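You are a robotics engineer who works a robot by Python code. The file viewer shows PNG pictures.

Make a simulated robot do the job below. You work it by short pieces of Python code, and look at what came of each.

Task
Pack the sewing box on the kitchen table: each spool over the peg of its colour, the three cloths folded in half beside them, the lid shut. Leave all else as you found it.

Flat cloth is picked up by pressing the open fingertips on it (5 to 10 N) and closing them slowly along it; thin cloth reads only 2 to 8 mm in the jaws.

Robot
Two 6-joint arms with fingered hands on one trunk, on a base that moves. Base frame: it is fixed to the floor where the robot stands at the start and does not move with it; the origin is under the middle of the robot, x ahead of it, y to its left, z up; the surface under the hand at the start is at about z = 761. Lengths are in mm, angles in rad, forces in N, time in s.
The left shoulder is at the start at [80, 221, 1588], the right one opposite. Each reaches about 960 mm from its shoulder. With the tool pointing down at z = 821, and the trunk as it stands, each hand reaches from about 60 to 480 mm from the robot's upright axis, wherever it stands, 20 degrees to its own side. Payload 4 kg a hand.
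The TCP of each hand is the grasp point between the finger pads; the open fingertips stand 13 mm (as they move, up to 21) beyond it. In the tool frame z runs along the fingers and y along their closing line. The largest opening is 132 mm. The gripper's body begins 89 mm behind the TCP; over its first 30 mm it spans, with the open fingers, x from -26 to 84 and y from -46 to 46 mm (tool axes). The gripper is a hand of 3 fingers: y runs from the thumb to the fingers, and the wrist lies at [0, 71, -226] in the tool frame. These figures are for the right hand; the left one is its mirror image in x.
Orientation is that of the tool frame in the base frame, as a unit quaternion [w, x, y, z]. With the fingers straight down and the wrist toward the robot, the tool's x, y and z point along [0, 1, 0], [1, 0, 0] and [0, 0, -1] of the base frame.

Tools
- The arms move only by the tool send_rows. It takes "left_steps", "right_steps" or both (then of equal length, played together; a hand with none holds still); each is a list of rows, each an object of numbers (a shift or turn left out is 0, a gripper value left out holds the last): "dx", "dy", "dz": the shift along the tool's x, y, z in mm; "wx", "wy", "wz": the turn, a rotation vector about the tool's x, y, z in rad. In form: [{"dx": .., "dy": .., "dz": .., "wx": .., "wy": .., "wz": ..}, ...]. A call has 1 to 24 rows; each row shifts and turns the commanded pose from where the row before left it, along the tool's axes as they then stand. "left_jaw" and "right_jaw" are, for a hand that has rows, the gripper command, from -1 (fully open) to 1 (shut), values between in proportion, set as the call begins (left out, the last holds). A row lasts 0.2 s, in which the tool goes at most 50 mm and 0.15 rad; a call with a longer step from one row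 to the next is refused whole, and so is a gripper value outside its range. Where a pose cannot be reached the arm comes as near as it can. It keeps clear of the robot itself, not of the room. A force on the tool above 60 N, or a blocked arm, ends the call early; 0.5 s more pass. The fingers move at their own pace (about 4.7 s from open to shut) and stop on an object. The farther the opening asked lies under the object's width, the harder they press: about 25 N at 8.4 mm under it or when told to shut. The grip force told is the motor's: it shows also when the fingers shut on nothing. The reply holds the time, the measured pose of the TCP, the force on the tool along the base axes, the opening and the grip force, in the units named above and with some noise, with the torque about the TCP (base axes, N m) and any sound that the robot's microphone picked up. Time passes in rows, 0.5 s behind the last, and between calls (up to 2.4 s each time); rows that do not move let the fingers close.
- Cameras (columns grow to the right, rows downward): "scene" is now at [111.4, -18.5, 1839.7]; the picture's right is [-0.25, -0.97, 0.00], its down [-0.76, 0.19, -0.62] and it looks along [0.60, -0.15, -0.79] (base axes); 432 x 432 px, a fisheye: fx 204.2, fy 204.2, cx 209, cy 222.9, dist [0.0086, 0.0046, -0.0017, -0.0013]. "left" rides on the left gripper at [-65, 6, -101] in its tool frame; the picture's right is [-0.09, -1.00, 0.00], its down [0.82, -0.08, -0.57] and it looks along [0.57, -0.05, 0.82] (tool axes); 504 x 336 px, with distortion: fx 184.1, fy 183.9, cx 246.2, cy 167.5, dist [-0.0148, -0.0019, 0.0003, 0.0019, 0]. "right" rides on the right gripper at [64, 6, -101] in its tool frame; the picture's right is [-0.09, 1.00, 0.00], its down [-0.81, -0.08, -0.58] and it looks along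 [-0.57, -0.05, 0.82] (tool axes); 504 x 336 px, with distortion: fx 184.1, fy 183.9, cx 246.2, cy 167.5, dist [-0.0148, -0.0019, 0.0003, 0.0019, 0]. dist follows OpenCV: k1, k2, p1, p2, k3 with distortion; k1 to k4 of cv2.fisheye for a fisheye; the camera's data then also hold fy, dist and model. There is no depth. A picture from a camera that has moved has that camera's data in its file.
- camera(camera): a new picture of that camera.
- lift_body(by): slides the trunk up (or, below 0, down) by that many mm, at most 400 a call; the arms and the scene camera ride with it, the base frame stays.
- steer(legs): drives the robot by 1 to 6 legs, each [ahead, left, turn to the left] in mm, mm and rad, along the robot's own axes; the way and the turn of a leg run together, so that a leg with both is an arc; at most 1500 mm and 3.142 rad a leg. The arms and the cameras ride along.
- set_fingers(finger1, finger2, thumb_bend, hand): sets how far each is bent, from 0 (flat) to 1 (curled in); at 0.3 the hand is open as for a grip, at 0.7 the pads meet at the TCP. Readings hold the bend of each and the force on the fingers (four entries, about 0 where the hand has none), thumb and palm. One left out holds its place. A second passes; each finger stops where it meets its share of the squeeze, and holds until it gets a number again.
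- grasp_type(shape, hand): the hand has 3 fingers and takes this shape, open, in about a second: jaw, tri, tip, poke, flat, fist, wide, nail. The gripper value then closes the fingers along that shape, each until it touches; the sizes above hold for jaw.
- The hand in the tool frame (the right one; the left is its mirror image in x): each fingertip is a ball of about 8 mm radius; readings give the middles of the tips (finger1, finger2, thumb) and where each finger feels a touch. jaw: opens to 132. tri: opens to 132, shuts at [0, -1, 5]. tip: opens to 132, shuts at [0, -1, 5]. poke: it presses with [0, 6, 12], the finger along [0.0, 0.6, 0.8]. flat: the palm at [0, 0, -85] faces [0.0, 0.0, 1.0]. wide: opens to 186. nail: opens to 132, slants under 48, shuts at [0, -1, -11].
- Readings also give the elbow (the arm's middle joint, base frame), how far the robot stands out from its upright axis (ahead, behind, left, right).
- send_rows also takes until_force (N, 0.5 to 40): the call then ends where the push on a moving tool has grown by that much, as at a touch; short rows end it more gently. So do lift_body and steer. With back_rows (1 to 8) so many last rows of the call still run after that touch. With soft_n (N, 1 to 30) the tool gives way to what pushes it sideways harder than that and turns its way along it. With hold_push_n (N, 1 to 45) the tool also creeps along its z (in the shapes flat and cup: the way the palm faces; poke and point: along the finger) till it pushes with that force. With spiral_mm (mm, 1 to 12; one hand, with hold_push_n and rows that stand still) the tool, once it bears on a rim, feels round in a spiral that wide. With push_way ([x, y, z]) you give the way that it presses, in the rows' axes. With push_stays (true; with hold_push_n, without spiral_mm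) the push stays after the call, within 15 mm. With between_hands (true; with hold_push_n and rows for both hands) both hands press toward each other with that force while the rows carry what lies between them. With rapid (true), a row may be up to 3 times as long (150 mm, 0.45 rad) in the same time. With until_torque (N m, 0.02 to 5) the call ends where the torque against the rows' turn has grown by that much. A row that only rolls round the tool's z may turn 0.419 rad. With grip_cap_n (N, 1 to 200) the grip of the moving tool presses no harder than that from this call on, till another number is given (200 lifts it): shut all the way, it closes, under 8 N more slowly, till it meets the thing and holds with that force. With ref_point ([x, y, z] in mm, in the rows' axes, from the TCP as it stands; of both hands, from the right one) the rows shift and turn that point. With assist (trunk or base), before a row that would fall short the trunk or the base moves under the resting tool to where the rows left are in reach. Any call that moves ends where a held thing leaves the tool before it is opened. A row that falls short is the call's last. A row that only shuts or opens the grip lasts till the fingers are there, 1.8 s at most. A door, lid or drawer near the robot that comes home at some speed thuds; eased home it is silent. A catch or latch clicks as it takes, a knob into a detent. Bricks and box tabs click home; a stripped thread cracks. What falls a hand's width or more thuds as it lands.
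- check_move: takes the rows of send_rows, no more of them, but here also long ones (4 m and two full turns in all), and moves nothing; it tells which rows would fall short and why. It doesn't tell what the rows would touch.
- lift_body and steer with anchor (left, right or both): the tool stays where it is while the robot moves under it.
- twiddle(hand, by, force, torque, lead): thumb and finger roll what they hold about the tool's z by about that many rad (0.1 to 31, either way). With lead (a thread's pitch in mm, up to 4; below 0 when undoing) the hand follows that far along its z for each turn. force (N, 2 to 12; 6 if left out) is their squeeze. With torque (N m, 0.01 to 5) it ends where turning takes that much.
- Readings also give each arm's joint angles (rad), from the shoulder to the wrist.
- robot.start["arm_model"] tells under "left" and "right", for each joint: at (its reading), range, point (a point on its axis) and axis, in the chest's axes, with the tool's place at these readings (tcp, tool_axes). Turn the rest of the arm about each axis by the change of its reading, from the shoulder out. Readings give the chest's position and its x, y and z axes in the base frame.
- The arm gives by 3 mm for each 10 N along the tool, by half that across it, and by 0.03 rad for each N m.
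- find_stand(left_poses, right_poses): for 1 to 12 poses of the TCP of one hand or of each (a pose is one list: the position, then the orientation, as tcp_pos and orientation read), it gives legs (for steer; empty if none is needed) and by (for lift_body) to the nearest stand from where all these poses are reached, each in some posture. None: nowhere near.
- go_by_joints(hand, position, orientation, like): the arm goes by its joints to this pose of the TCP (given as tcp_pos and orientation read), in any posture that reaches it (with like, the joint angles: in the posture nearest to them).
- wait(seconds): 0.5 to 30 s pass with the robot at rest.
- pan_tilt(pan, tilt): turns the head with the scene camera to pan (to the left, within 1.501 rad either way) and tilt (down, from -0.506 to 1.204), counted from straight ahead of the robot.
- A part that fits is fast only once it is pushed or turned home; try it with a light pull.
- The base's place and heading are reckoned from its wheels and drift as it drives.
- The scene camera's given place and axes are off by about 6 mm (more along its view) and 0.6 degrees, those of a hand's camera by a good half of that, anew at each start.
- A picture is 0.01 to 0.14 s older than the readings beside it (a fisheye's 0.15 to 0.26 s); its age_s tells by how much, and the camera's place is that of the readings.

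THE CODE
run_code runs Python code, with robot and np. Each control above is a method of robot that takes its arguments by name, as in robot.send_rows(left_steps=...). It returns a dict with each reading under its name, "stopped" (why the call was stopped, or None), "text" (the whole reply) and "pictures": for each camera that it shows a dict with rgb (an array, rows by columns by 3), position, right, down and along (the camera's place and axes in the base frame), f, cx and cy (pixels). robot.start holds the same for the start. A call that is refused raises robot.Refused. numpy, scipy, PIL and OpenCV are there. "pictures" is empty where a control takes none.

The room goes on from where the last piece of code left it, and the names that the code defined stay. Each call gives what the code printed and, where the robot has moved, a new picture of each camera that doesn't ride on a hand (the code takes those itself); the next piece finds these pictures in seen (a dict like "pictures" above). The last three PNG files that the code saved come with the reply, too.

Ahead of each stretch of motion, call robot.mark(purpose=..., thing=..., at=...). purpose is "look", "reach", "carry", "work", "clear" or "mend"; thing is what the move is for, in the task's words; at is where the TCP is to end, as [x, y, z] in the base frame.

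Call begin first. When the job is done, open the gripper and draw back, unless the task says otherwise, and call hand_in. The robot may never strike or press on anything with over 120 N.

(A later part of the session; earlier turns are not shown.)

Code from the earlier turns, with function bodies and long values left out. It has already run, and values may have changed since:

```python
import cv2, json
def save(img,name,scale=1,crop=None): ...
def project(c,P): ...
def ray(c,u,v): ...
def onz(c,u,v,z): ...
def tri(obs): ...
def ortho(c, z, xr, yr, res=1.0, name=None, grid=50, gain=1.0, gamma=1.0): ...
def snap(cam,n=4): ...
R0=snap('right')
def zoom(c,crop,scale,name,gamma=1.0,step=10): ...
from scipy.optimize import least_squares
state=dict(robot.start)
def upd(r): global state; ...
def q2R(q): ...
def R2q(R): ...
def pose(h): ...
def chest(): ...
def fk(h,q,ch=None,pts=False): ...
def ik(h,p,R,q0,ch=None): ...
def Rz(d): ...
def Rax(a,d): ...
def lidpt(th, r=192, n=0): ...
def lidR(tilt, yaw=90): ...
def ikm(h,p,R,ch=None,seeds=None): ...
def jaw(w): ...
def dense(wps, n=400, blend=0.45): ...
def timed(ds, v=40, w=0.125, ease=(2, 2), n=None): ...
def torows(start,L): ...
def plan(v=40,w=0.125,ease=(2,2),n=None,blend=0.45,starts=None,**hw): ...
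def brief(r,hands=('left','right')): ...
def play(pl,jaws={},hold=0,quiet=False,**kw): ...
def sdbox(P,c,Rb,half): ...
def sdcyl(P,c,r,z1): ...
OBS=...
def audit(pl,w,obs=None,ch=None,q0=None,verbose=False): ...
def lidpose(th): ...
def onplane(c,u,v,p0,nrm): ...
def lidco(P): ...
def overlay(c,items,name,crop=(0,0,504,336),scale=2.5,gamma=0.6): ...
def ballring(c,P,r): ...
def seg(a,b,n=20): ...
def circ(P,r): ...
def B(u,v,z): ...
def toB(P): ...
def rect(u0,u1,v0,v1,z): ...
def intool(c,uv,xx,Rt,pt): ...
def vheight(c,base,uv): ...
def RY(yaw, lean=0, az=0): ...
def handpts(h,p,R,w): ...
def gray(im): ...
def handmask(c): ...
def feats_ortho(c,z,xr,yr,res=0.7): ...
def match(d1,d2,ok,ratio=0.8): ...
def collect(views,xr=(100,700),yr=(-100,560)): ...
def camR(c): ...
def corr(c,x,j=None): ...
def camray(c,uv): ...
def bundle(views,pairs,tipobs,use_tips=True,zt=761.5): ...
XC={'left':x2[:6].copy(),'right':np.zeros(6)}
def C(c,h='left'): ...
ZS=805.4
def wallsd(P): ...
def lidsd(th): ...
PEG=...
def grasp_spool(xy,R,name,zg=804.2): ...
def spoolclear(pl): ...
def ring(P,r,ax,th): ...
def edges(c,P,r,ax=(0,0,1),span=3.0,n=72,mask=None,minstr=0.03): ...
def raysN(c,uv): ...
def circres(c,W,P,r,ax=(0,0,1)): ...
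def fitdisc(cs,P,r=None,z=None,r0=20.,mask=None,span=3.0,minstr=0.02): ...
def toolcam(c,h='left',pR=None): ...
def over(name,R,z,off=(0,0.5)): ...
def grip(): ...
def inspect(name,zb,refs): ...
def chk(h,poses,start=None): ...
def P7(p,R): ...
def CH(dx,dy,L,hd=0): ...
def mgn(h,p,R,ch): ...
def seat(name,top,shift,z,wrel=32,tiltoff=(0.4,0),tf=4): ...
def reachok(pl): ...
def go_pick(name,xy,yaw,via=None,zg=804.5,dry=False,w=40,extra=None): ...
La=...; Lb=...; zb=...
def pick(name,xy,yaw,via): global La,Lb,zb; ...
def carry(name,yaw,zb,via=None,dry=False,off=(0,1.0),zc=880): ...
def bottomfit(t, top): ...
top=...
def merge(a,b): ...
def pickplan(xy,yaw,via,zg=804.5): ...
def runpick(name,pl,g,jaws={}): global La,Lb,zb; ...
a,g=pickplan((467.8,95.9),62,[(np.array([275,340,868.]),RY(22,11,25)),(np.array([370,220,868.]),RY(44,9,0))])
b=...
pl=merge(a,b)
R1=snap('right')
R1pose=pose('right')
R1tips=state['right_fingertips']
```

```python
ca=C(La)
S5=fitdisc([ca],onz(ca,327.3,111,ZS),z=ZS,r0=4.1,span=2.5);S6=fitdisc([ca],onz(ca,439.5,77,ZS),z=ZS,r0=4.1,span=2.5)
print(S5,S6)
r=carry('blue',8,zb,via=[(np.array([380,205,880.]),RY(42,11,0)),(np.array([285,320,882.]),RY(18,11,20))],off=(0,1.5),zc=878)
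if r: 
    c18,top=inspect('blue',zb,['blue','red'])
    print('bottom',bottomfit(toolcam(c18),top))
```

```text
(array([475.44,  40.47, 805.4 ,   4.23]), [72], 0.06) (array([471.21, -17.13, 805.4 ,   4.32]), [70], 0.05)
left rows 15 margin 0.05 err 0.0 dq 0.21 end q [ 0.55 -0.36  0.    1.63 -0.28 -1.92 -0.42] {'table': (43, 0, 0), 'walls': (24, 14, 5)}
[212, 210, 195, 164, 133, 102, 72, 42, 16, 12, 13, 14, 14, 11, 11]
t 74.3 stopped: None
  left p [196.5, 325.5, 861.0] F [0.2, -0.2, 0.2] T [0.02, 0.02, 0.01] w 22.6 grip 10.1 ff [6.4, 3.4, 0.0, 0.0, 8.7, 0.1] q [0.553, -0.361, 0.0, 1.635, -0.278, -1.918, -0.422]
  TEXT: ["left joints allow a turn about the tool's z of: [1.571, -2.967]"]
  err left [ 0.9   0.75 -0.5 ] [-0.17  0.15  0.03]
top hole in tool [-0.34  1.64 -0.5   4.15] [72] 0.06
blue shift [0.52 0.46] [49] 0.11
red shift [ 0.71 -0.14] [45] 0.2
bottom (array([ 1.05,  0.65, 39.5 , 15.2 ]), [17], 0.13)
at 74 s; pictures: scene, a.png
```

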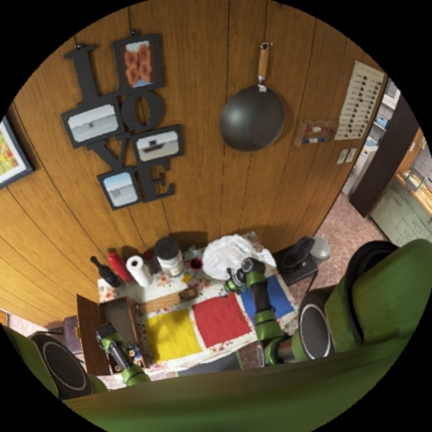

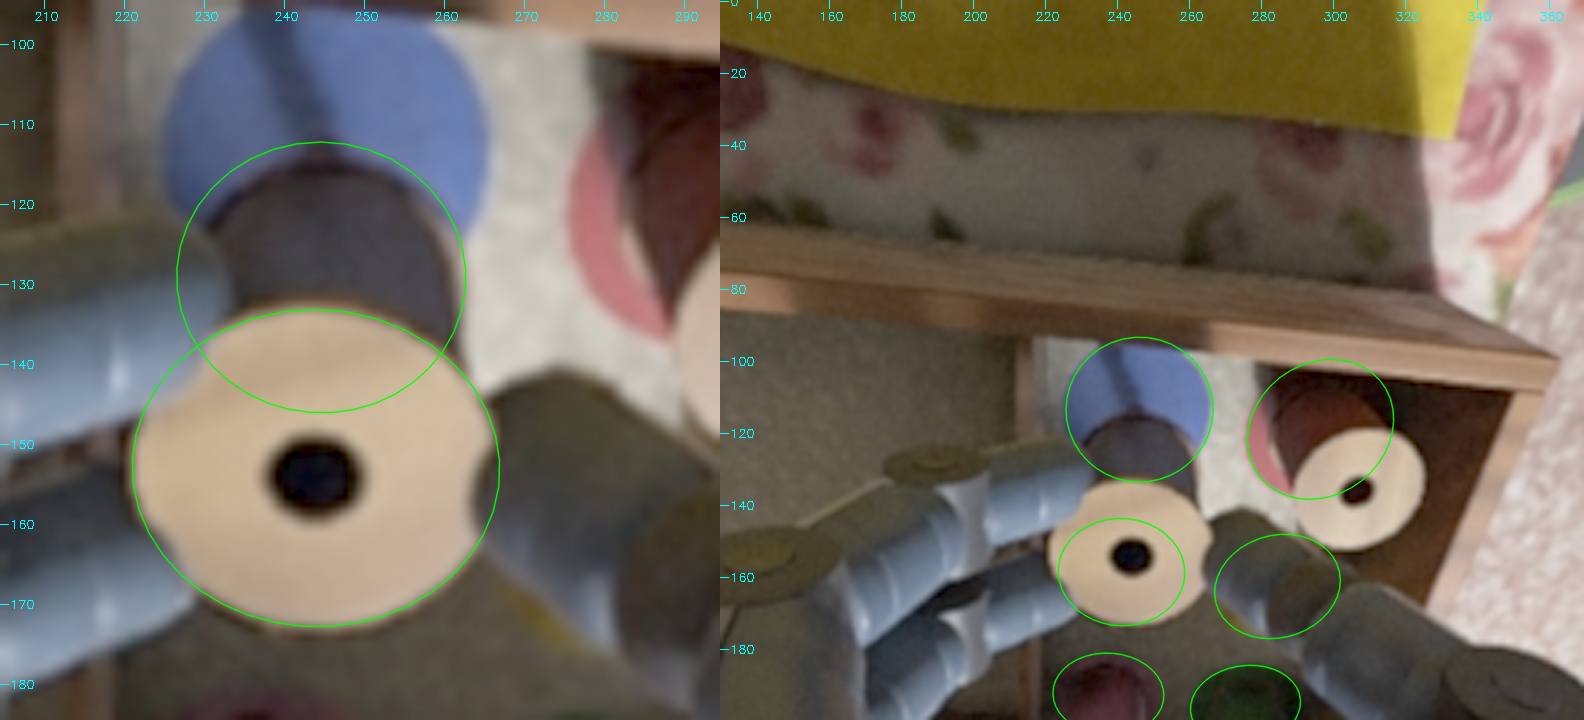

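```python
r=seat('blue',top,np.array([0.5,0.4]),825,tiltoff=(0.6,-0.5))
```

```text
misalignment [-0.1   0.45]
t 76.4 stopped: None
  left p [196.9, 324.7, 825.2] F [-0.2, -0.1, 0.4] T [0.01, -0.05, 0.0] w 22.6 grip 10.3 ff [6.5, 3.4, 0.1, 0.0, 8.8, 0.0] q [0.555, -0.321, 0.0, 1.492, -0.265, -1.813, -0.394]
  TEXT: ["left joints allow a turn about the tool's z of: [1.745, -3.142]"]
  err left [ 0.4  -0.24  0.2 ] [-0.23 -0.26  0.  ]
t 77.8 stopped: None
  left p [197.0, 324.6, 825.2] F [0.0, 0.2, 0.8] T [-0.01, -0.02, 0.01] w 32.9 grip 0.0 ff [0.0, 0.1, 0.0, 0.0, 0.1, 0.0] q [0.553, -0.321, 0.0, 1.492, -0.265, -1.813, -0.393]
  TEXT: ["left joints allow a turn about the tool's z of: [1.745, -3.142]"]
at 78 s; pictures: scene, a.png
```

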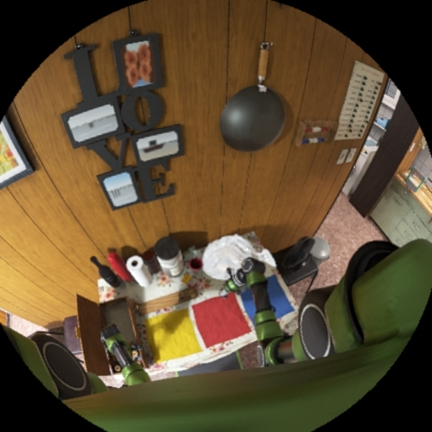

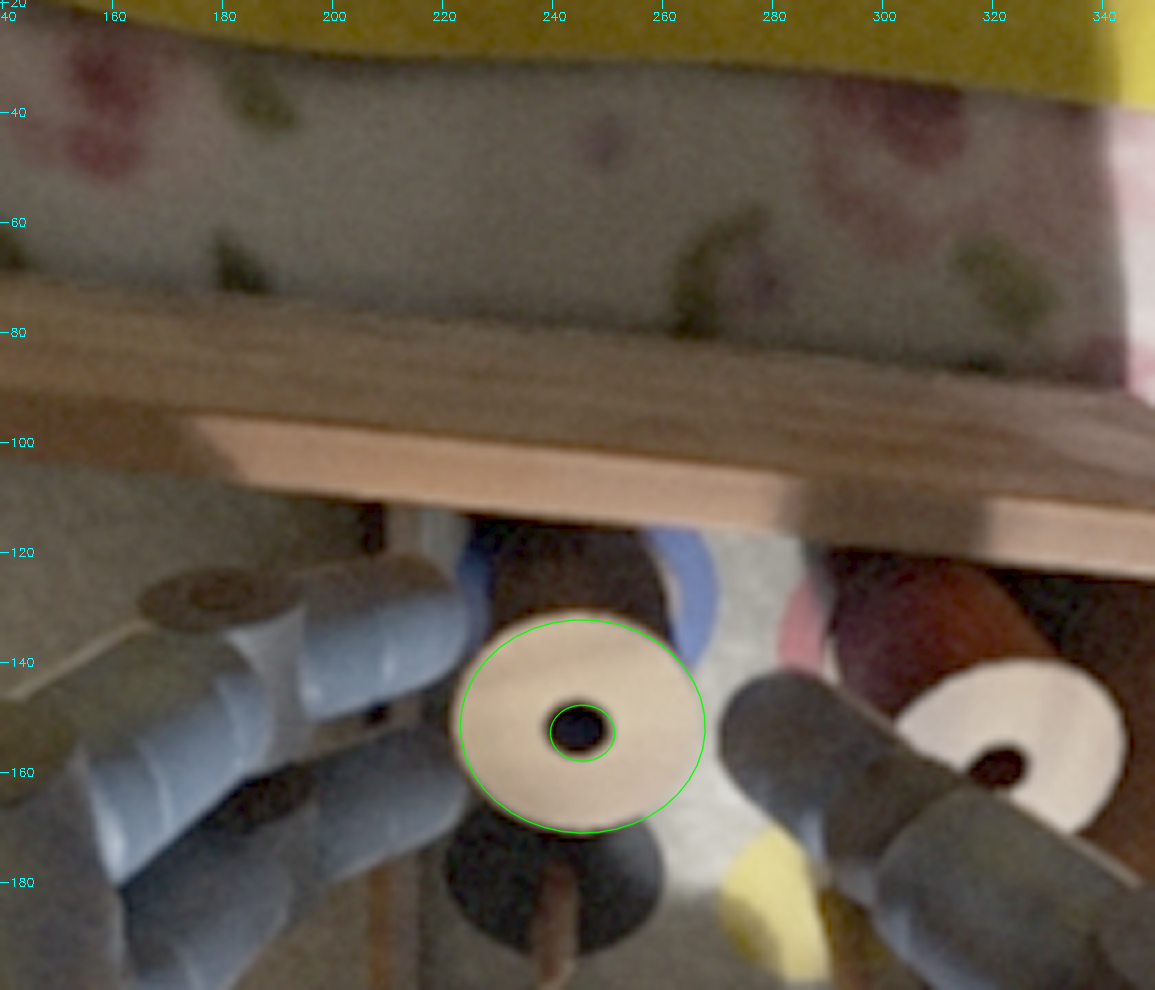

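```python
pl,g=pickplan((475.5,40.5),78,[(np.array([285,318,868.]),RY(25,11,20)),(np.array([385,170,868.]),RY(55,6,0))])
r=runpick('black',pl,g)
```

```text
left rows 16 margin 0.08 err 0.0 dq 0.23 end q [-0.26  0.33  0.    0.67  0.8  -1.11  1.22] {'table': (30, 15, 0), 'jar': (49, 13, 22), 'walls': (7, 0, 5)}
t 81.6 stopped: None
  left p [474.9, 39.2, 802.7] F [0.2, -0.1, 0.6] T [0.04, 0.02, 0.0] w 40.9 grip 0.1 ff [0.0, 0.1, 0.0, 0.0, 0.0, 0.1] q [-0.271, 0.319, 0.0, 0.693, 0.791, -1.115, 1.23]
  TEXT: ["left joints allow a turn about the tool's z of: [0.349, -1.222]"]
  err left [-0.5  -0.81 -1.8 ] [ 0.35  0.08 -0.06]
t 83.5 stopped: None
  left p [474.8, 39.3, 802.8] F [0.2, -0.5, 0.7] T [0.09, 0.02, -0.01] w 21.7 grip 8.1 ff [3.7, 2.6, 0.0, 0.1, 6.3, 0.1] q [-0.271, 0.319, 0.0, 0.693, 0.791, -1.115, 1.23]
  TEXT: ["left joints allow a turn about the tool's z of: [0.349, -1.222]"]
zb 37.39999999999998
at 84 s; pictures: scene, a.png, b.png
```

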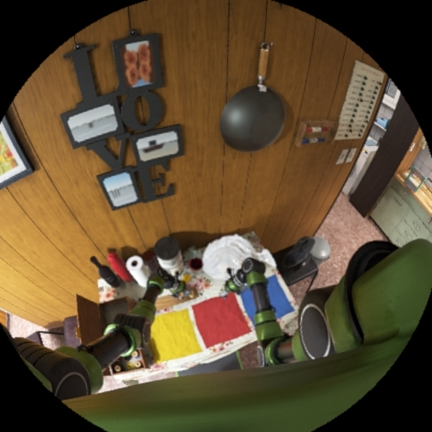

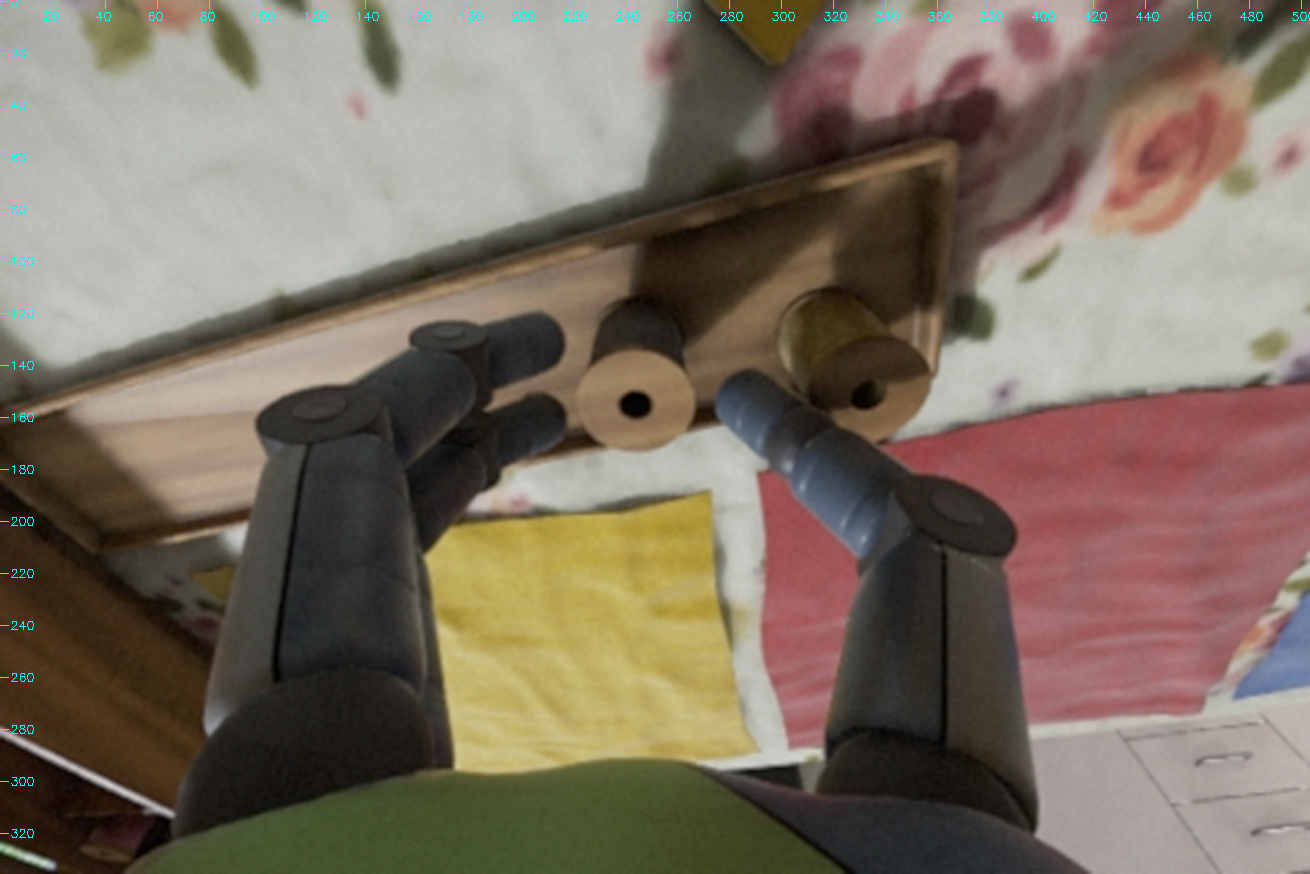

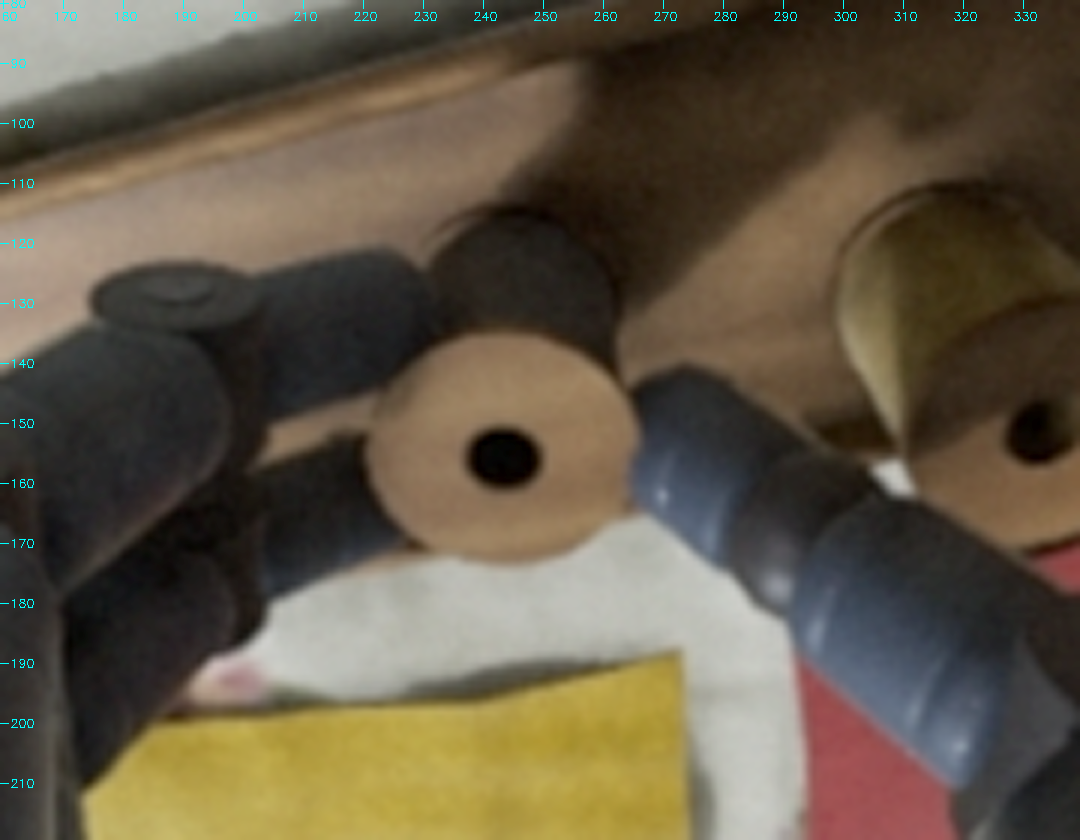

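```python
Lblk=C(La)
print(onz(Lblk,333,151.5,ZS))
r=carry('black',97,zb,via=[(np.array([375,215,878.]),RY(86,3,0)),(np.array([290,335,880.]),RY(92,6,30))],off=(0,1.5),zc=876)
if r: 
    c19,top=inspect('black',zb,['black','blue','purple'])
    print('bottom',bottomfit(toolcam(c19),top))
```

```text
[472.01 -17.   805.4 ]
left rows 16 margin 0.09 err 0.0 dq 0.22 end q [ 1.14 -0.28  0.    1.57  0.36 -1.89  0.55] {'table': (42, 0, 5), 'jar': (51, 0, 22), 'lid': (39, 15, 25), 'walls': (39, 10, 10)}
[268, 265, 242, 206, 169, 132, 96, 60, 26, 11, 14, 33, 36, 34, 28, 21]
t 87.3 stopped: None
  left p [190.5, 378.6, 858.5] F [0.0, -0.5, 0.7] T [0.1, 0.0, 0.01] w 22.3 grip 9.8 ff [4.8, 3.6, 0.0, 0.0, 8.3, 0.1] q [1.154, -0.281, 0.0, 1.567, 0.356, -1.895, 0.546]
  TEXT: ["left joints allow a turn about the tool's z of: [2.618, -2.094]"]
  err left [-0.61  1.36 -0.9 ] [-0.35  0.09 -0.12]
top hole in tool [-0.14  1.17 -2.6   4.15] [72] 0.07
black shift [ 0.34 -0.71] [59] 0.1
blue shift [ 0.92 -0.68] [62] 0.2
purple shift [-0.5   0.38] [17] 0.41
bottom (array([-1.31,  0.57, 37.4 , 15.2 ]), [16], 0.02)
at 87 s; pictures: scene, a.png
```

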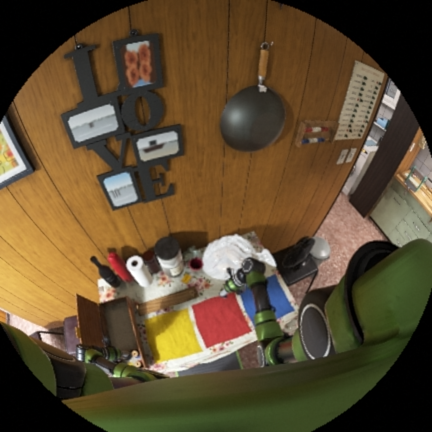

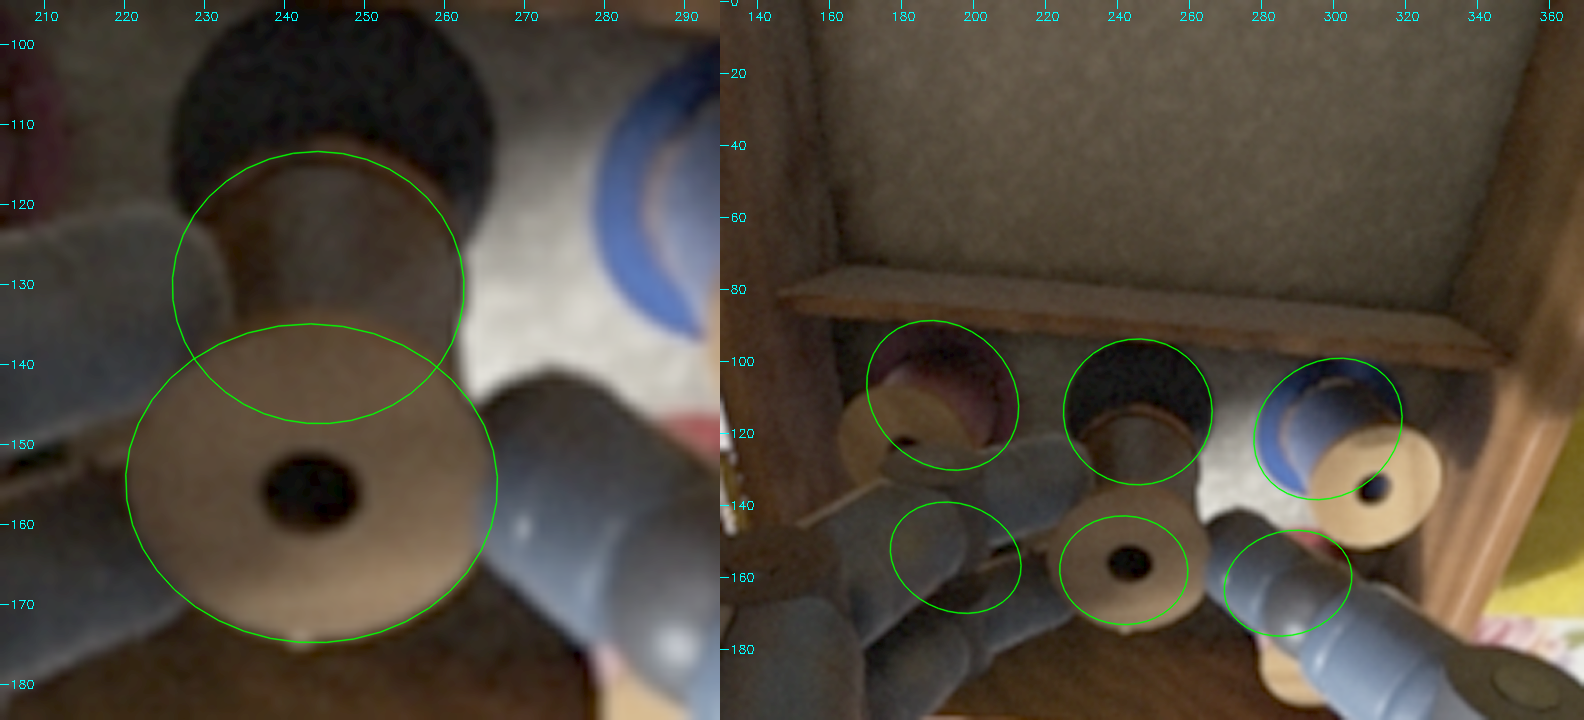

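```python
r=seat('black',top,np.array([0.35,-0.7]),824,tiltoff=(-0.8,-0.4))
```

```text
misalignment [0.01 1.22]
t 89.4 stopped: None
  left p [190.8, 377.0, 824.7] F [-0.2, -0.2, 0.8] T [0.07, -0.04, 0.02] w 22.9 grip 10.2 ff [4.5, 4.3, 0.0, 0.0, 8.4, 0.1] q [1.147, -0.248, 0.0, 1.435, 0.346, -1.791, 0.515]
  TEXT: ["left joints allow a turn about the tool's z of: [2.793, -2.094]"]
  err left [ 0.37 -0.15  0.7 ] [ 0.22  0.13 -0.  ]
t 90.7 stopped: None
  left p [190.7, 376.8, 824.6] F [0.0, -0.2, 0.8] T [0.07, 0.0, 0.02] w 32.2 grip 0.0 ff [0.0, 0.0, 0.1, 0.1, 0.0, 0.0] q [1.147, -0.25, 0.0, 1.435, 0.346, -1.791, 0.513]
  TEXT: ["left joints allow a turn about the tool's z of: [2.793, -2.094]"]
at 91 s; pictures: scene, a.png
```

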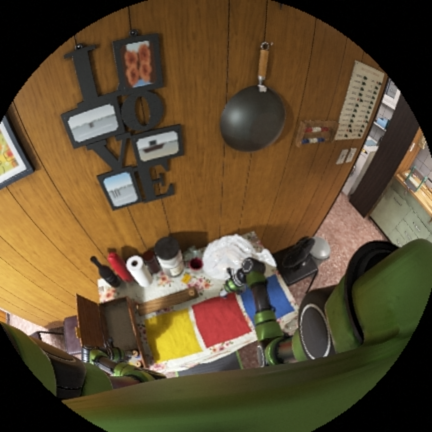

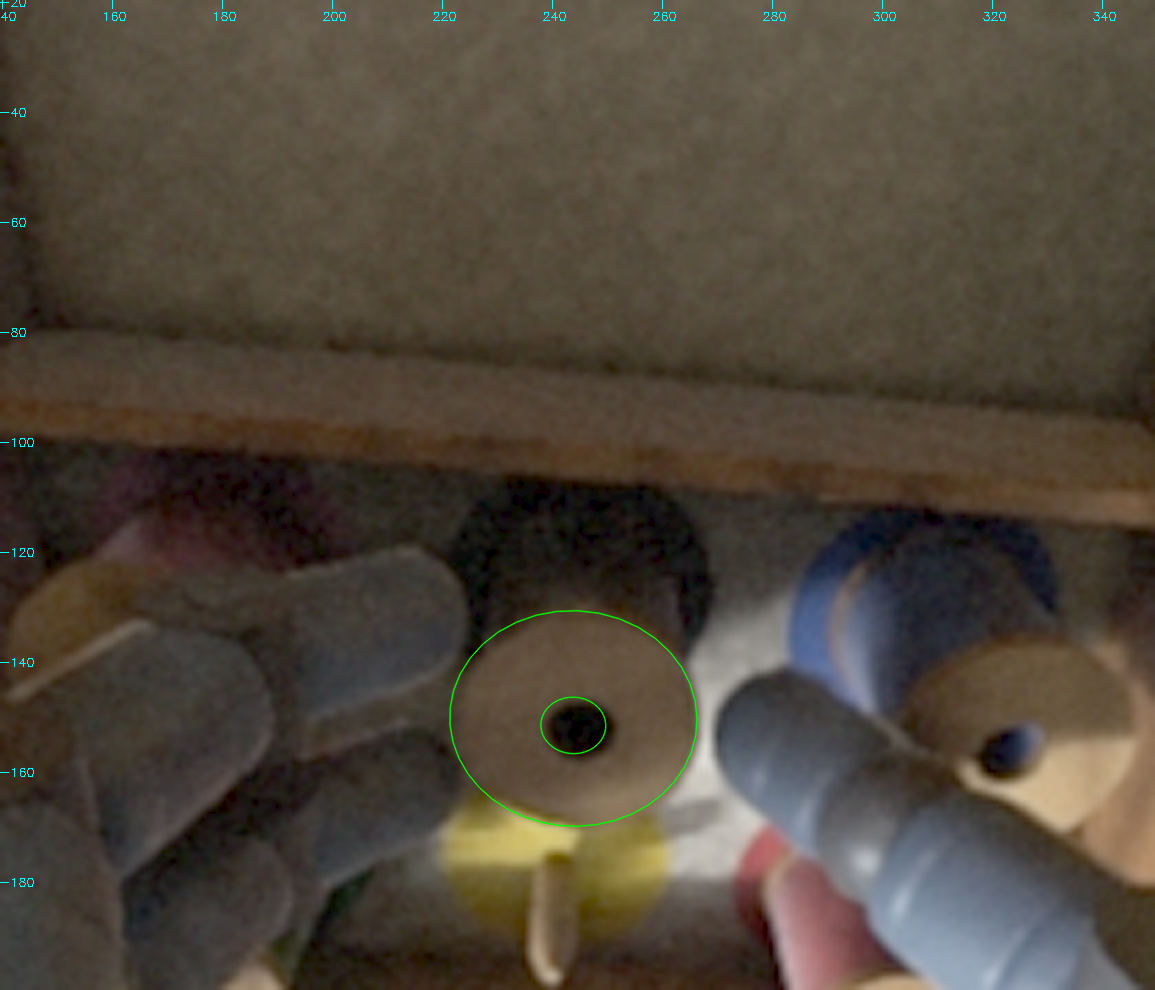

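```python
for n in PEG: PEG[n]=PEG[n]+np.array([0.3,-0.6,0])
pl,g=pickplan((472.0,-16.8),88,[(np.array([295,330,868.]),RY(94,3,30)),(np.array([390,170,868.]),RY(91))])
r=runpick('yellow',pl,g)
if r and not r['stopped'] and 18<state['left_width']<26:
    Lyel=C(La)
    r=carry('yellow',86,zb,via=[(np.array([375,190,878.]),RY(87,3,0)),(np.array([280,340,880.]),RY(87,7,35))],off=(0,1.5),zc=874)
    if r: 
        c20,top=inspect('yellow',zb,['yellow','black','blue'])
        print('bottom',bottomfit(toolcam(c20),top))
```

```text
left rows 17 margin 0.12 err 0.0 dq 0.16 end q [-0.4   0.35  0.    0.64  0.86 -0.91  1.42] {'table': (30, 16, 0), 'bag': (51, 14, 13), 'lid': (25, 0, 25), 'walls': (27, 0, 5)}
t 94.7 stopped: None
  left p [473.2, -17.3, 804.7] F [-0.1, 0.0, 0.3] T [0.02, -0.01, 0.02] w 40.6 grip 0.1 ff [0.1, 0.0, 0.0, 0.0, 0.0, 0.1] q [-0.401, 0.328, 0.0, 0.684, 0.852, -0.922, 1.431]
  TEXT: ["left joints allow a turn about the tool's z of: [0.349, -0.873]"]
  err left [ 1.22 -0.    0.2 ] [-0.   -0.23  0.05]
t 96.3 stopped: None
  left p [473.1, -17.2, 804.7] F [-0.3, -0.5, 0.2] T [0.08, -0.04, 0.03] w 22.3 grip 10.0 ff [4.5, 4.1, 0.0, 0.1, 8.5, 0.1] q [-0.401, 0.328, 0.0, 0.684, 0.852, -0.922, 1.431]
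  TEXT: ["left joints allow a turn about the tool's z of: [0.349, -0.873]"]
zb 39.30000000000007
left rows 19 margin 0.02 err 0.0 dq 0.20 end q [ 1.29 -0.33  0.    1.61  0.15 -1.96  0.22] {'table': (43, 0, 0), 'bag': (59, 0, 13), 'lid': (41, 18, 25), 'walls': (23, 18, 0)}
[324, 320, 297, 262, 226, 191, 155, 120, 85, 51, 20, 11, 17, 33, 36, 40, 19, 5, 5]
t 100.8 stopped: None
  left p [138.8, 370.8, 863.1] F [0.1, -0.4, 0.4] T [0.08, 0.02, 0.01] w 21.7 grip 10.0 ff [4.1, 4.1, 0.1, 0.0, 8.1, 0.0] q [1.293, -0.339, 0.0, 1.627, 0.147, -1.967, 0.218]
  TEXT: ["left joints allow a turn about the tool's z of: [1.571, -2.618]"]
  err left [-0.54  0.2   1.8 ] [ 0.11 -0.    0.22]
top hole in tool [ 1.26  0.85 -0.7   4.16] [72] 0.07
yellow shift [ 0.22 -0.75] [47] 0.21
black shift [ 0.07 -0.5 ] [57] 0.11
blue shift [ 0.63 -0.13] [48] 0.14
bottom (array([ 2.24,  2.78, 39.3 , 15.2 ]), [14], 0.08)
at 101 s; pictures: scene, b.png, a.png
```

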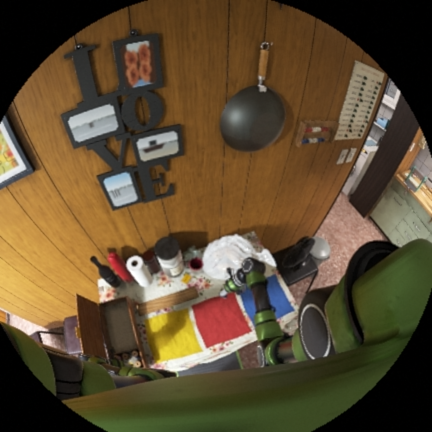

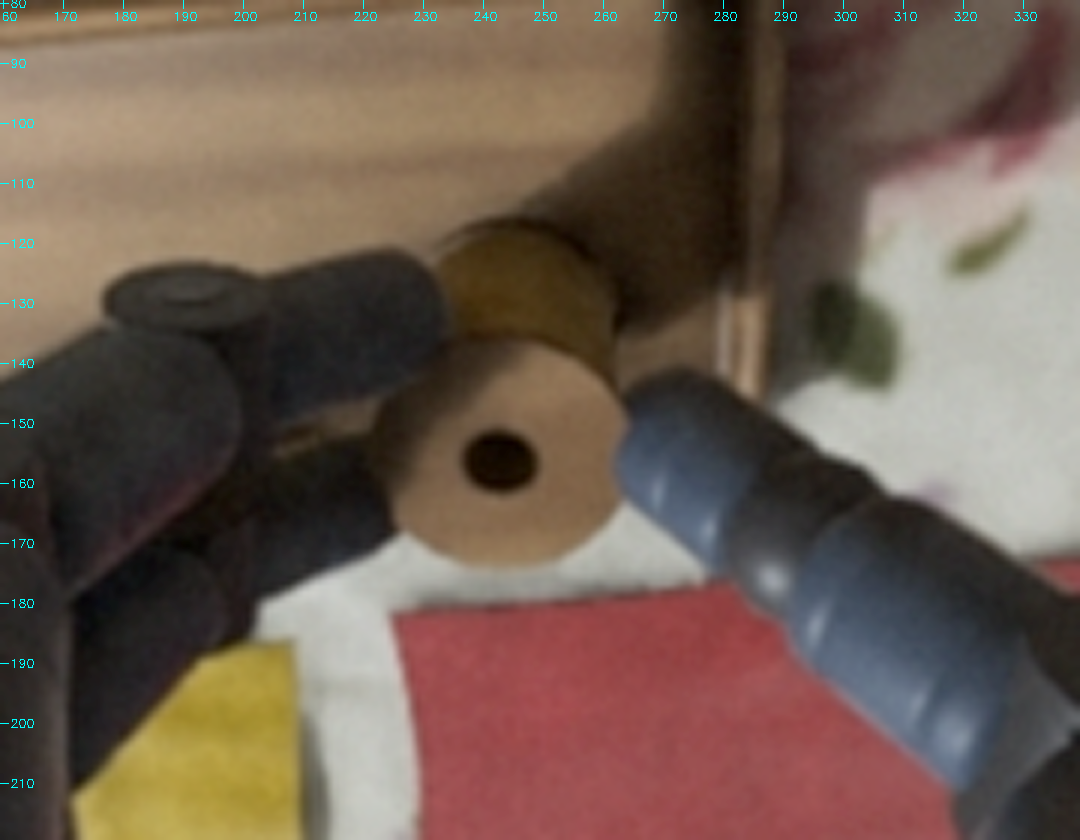

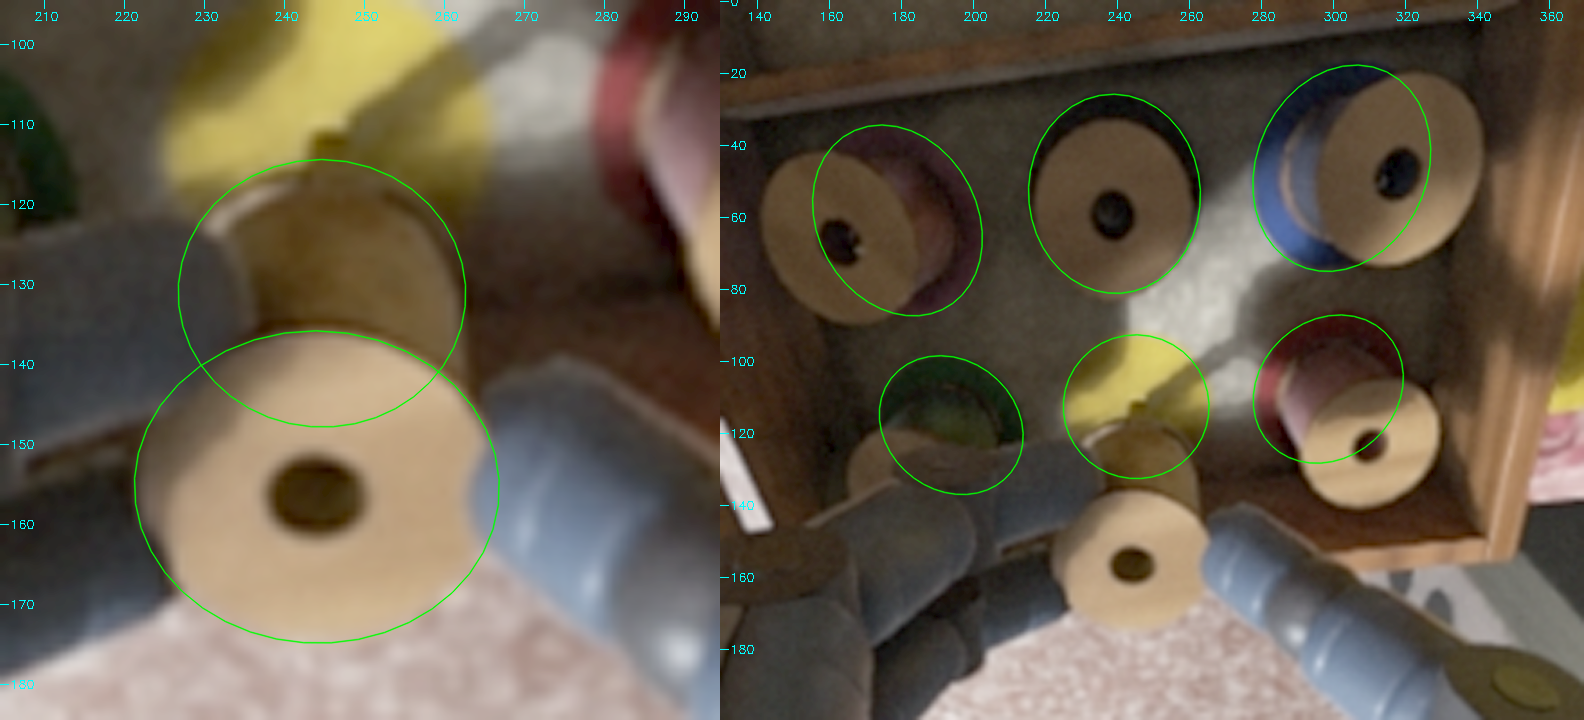

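```python
r=seat('yellow',top,np.array([0.2,-0.6]),826,tiltoff=(0.5,0.3))
```

```text
misalignment [-2.52  0.65]
t 103.0 stopped: None
  left p [141.7, 369.9, 826.6] F [0.0, -0.5, 0.2] T [0.08, 0.0, 0.01] w 21.4 grip 9.9 ff [4.2, 4.1, 0.0, 0.0, 8.0, 0.0] q [1.279, -0.297, 0.0, 1.477, 0.15, -1.861, 0.216]
  TEXT: ["left joints allow a turn about the tool's z of: [1.92, -2.618]"]
  err left [ 0.38 -0.33  0.6 ] [ 0.11 -0.    0.  ]
t 104.3 stopped: None
  left p [141.5, 370.1, 826.5] F [-0.2, -0.4, 0.1] T [0.07, -0.03, 0.01] w 31.0 grip 0.0 ff [0.1, 0.0, 0.0, 0.0, 0.0, 0.0] q [1.281, -0.297, 0.0, 1.477, 0.148, -1.861, 0.215]
  TEXT: ["left joints allow a turn about the tool's z of: [1.92, -2.618]"]
at 104 s; pictures: scene, a.png
```

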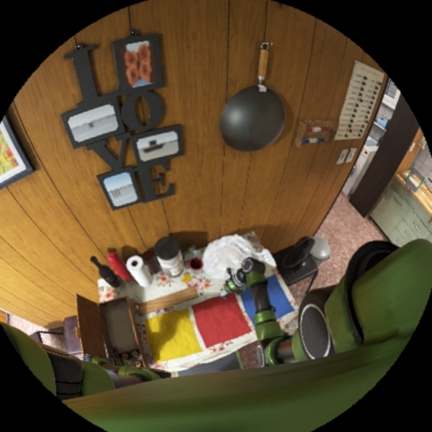

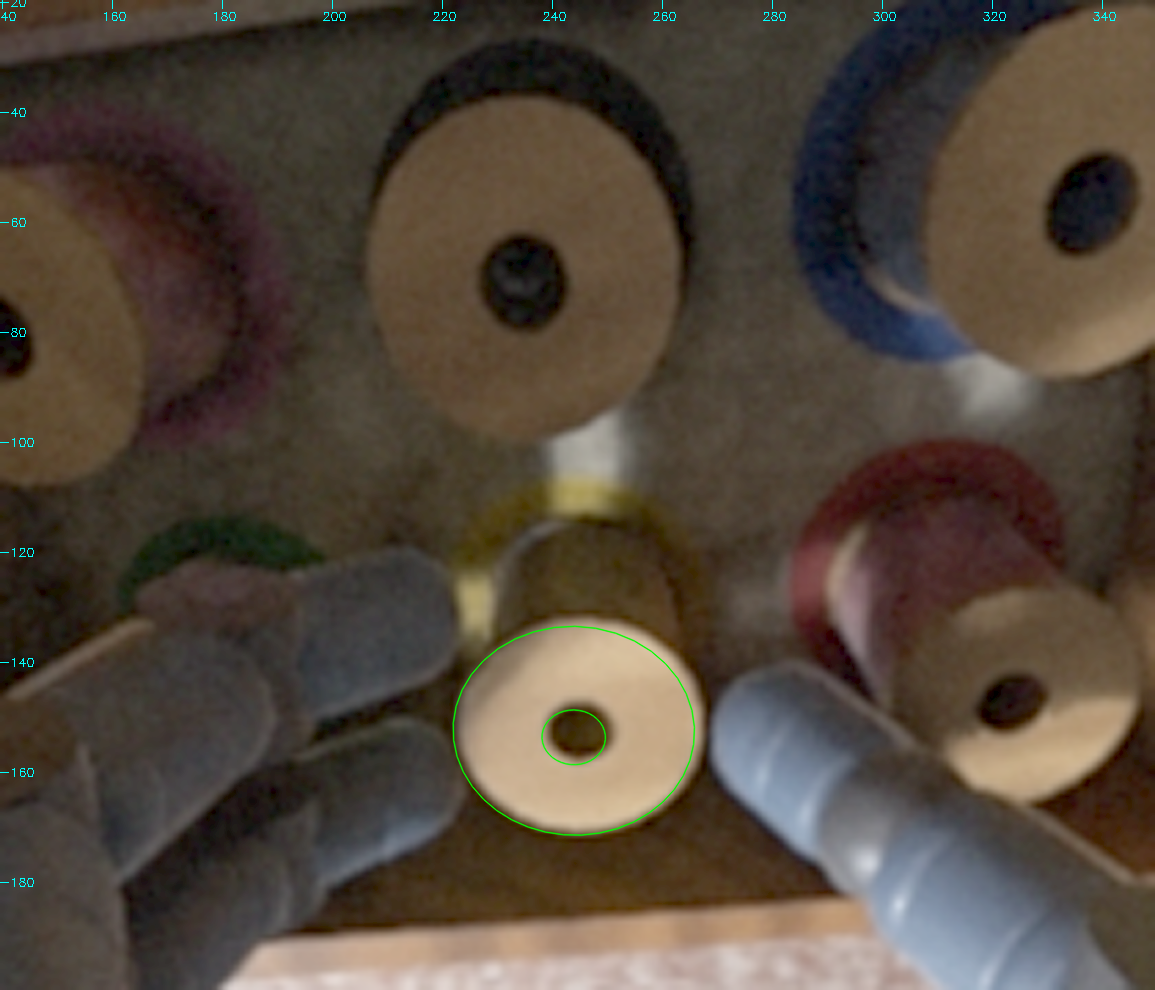

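```python
zoom(R1,(170,110,340,200),8,'a.png',0.7)
S20=snap('scene',8)
ortho(S20,764.5,(100,520),(-570,320),0.65,'b.png')
print(R1tips)
```

```text
[[11.3, 31.9, 5.0], [-12.3, 32.2, 5.8], [-0.6, -33.3, 4.2]]
at 104 s; pictures: a.png, b.png
```

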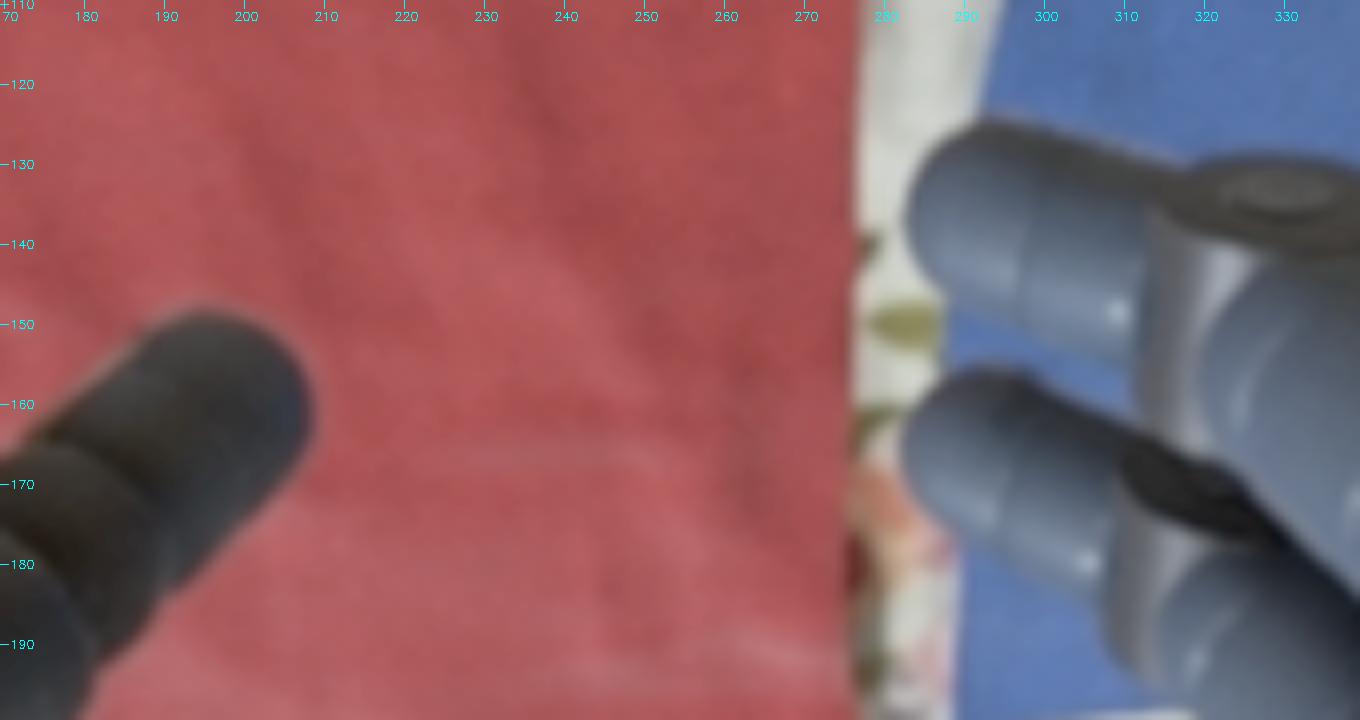

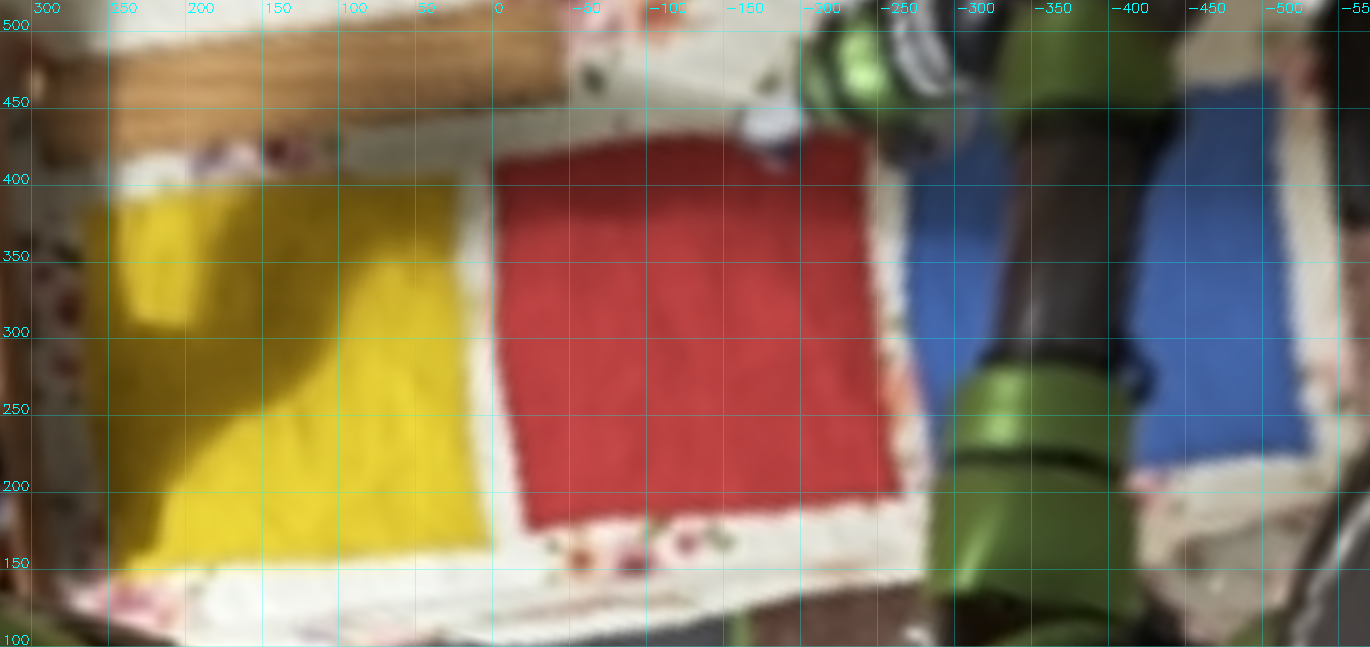

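```python
pR,RR=R1pose
tipR=[(R1,pR+RR@np.array(t),np.array(uv)) for t,uv in [((12,32.3,5.2),(295.8,137.3)),((-12,32.3,5.2),(293.8,166.8)),((0,-33.3,4.2),(196.7,160.3))]]
print([project(c,P)[0]-uv for c,P,uv in tipR])
def handmask(c):
    m=np.full(c['rgb'].shape[:2],255,np.uint8)
    if c['rgb'].shape[1]==504: cv2.fillPoly(m,[np.array([(60,336),(60,150),(110,112),(225,112),(225,180),(185,215),(180,285),(310,285),(310,225),(275,175),(275,112),(400,112),(440,200),(440,336)])],0)
    return m
xr=(130,700);yr=(-560,200)
FO={n:feats_ortho(c,762.8,xr,yr) for n,c in dict(R0=R0,R1=R1,Lb=Lblk,Ly=Lyel).items()}
cams=dict(R0=R0,R1=R1,Lb=Lblk,Ly=Lyel);M=[]
for a,b in (('R0','R1'),('R0','Lb'),('R0','Ly'),('R1','Lb'),('R1','Ly')):
    Pa,da,_=FO[a];Pb,db,_=FO[b];m=match(da,db,lambda u,v:np.linalg.norm(Pa[u]-Pb[v])<16)
    print(a,b,len(m),np.median([Pa[u]-Pb[v] for u,v in m],0) if m else '')
    M+=[(a,project(cams[a],Pa[u])[0],b,project(cams[b],Pb[v])[0]) for u,v in m]
def f(x):
    cc={n:(corr(c,x) if n[0]=='R' else c) for n,c in cams.items()}
    r=np.concatenate([(onz(cc[a],*ua,762.8)-onz(cc[b],*ub,762.8))[:2]/1.5 for a,ua,b,ub in M]);r=np.sign(r)*np.sqrt(4*np.log1p(r**2/4))
    return np.r_[r,np.concatenate([(project(corr(c,x),P)[0]-uv)/0.8 for c,P,uv in tipR]),x[:3]/3,x[3:]/0.35]
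s=least_squares(f,np.zeros(6));XC['right']=s.x;print(s.x,s.cost,len(s.fun),[project(corr(c,s.x),P)[0]-uv for c,P,uv in tipR])
r1=C(R1,'right')
ortho(r1,764.5,(130,500),(-570,300),0.62,'a.png',grid=25)
ortho(Lyel,764.5,(120,470),(-300,300),0.5,'b.png',grid=25)
```

```text
[array([-1.29, -2.39]), array([-1.19, -0.84]), array([ 0.48, -0.45])]
R0 R1 13 [-4.74 -1.83  0.  ]
R0 Lb 7 [-1.01 -2.    0.  ]
R0 Ly 9 [-1.69 -1.42  0.  ]
R1 Lb 1 [1.87 5.35 0.  ]
R1 Ly 4 [ 0.06 -2.39  0.  ]
[-1.72 -0.91  1.12  0.09  0.62 -0.08] 27.07553739109565 80 [array([-0.17, -0.79]), array([-0.45,  0.81]), array([0.47, 1.04])]
at 104 s; pictures: a.png, b.png
```

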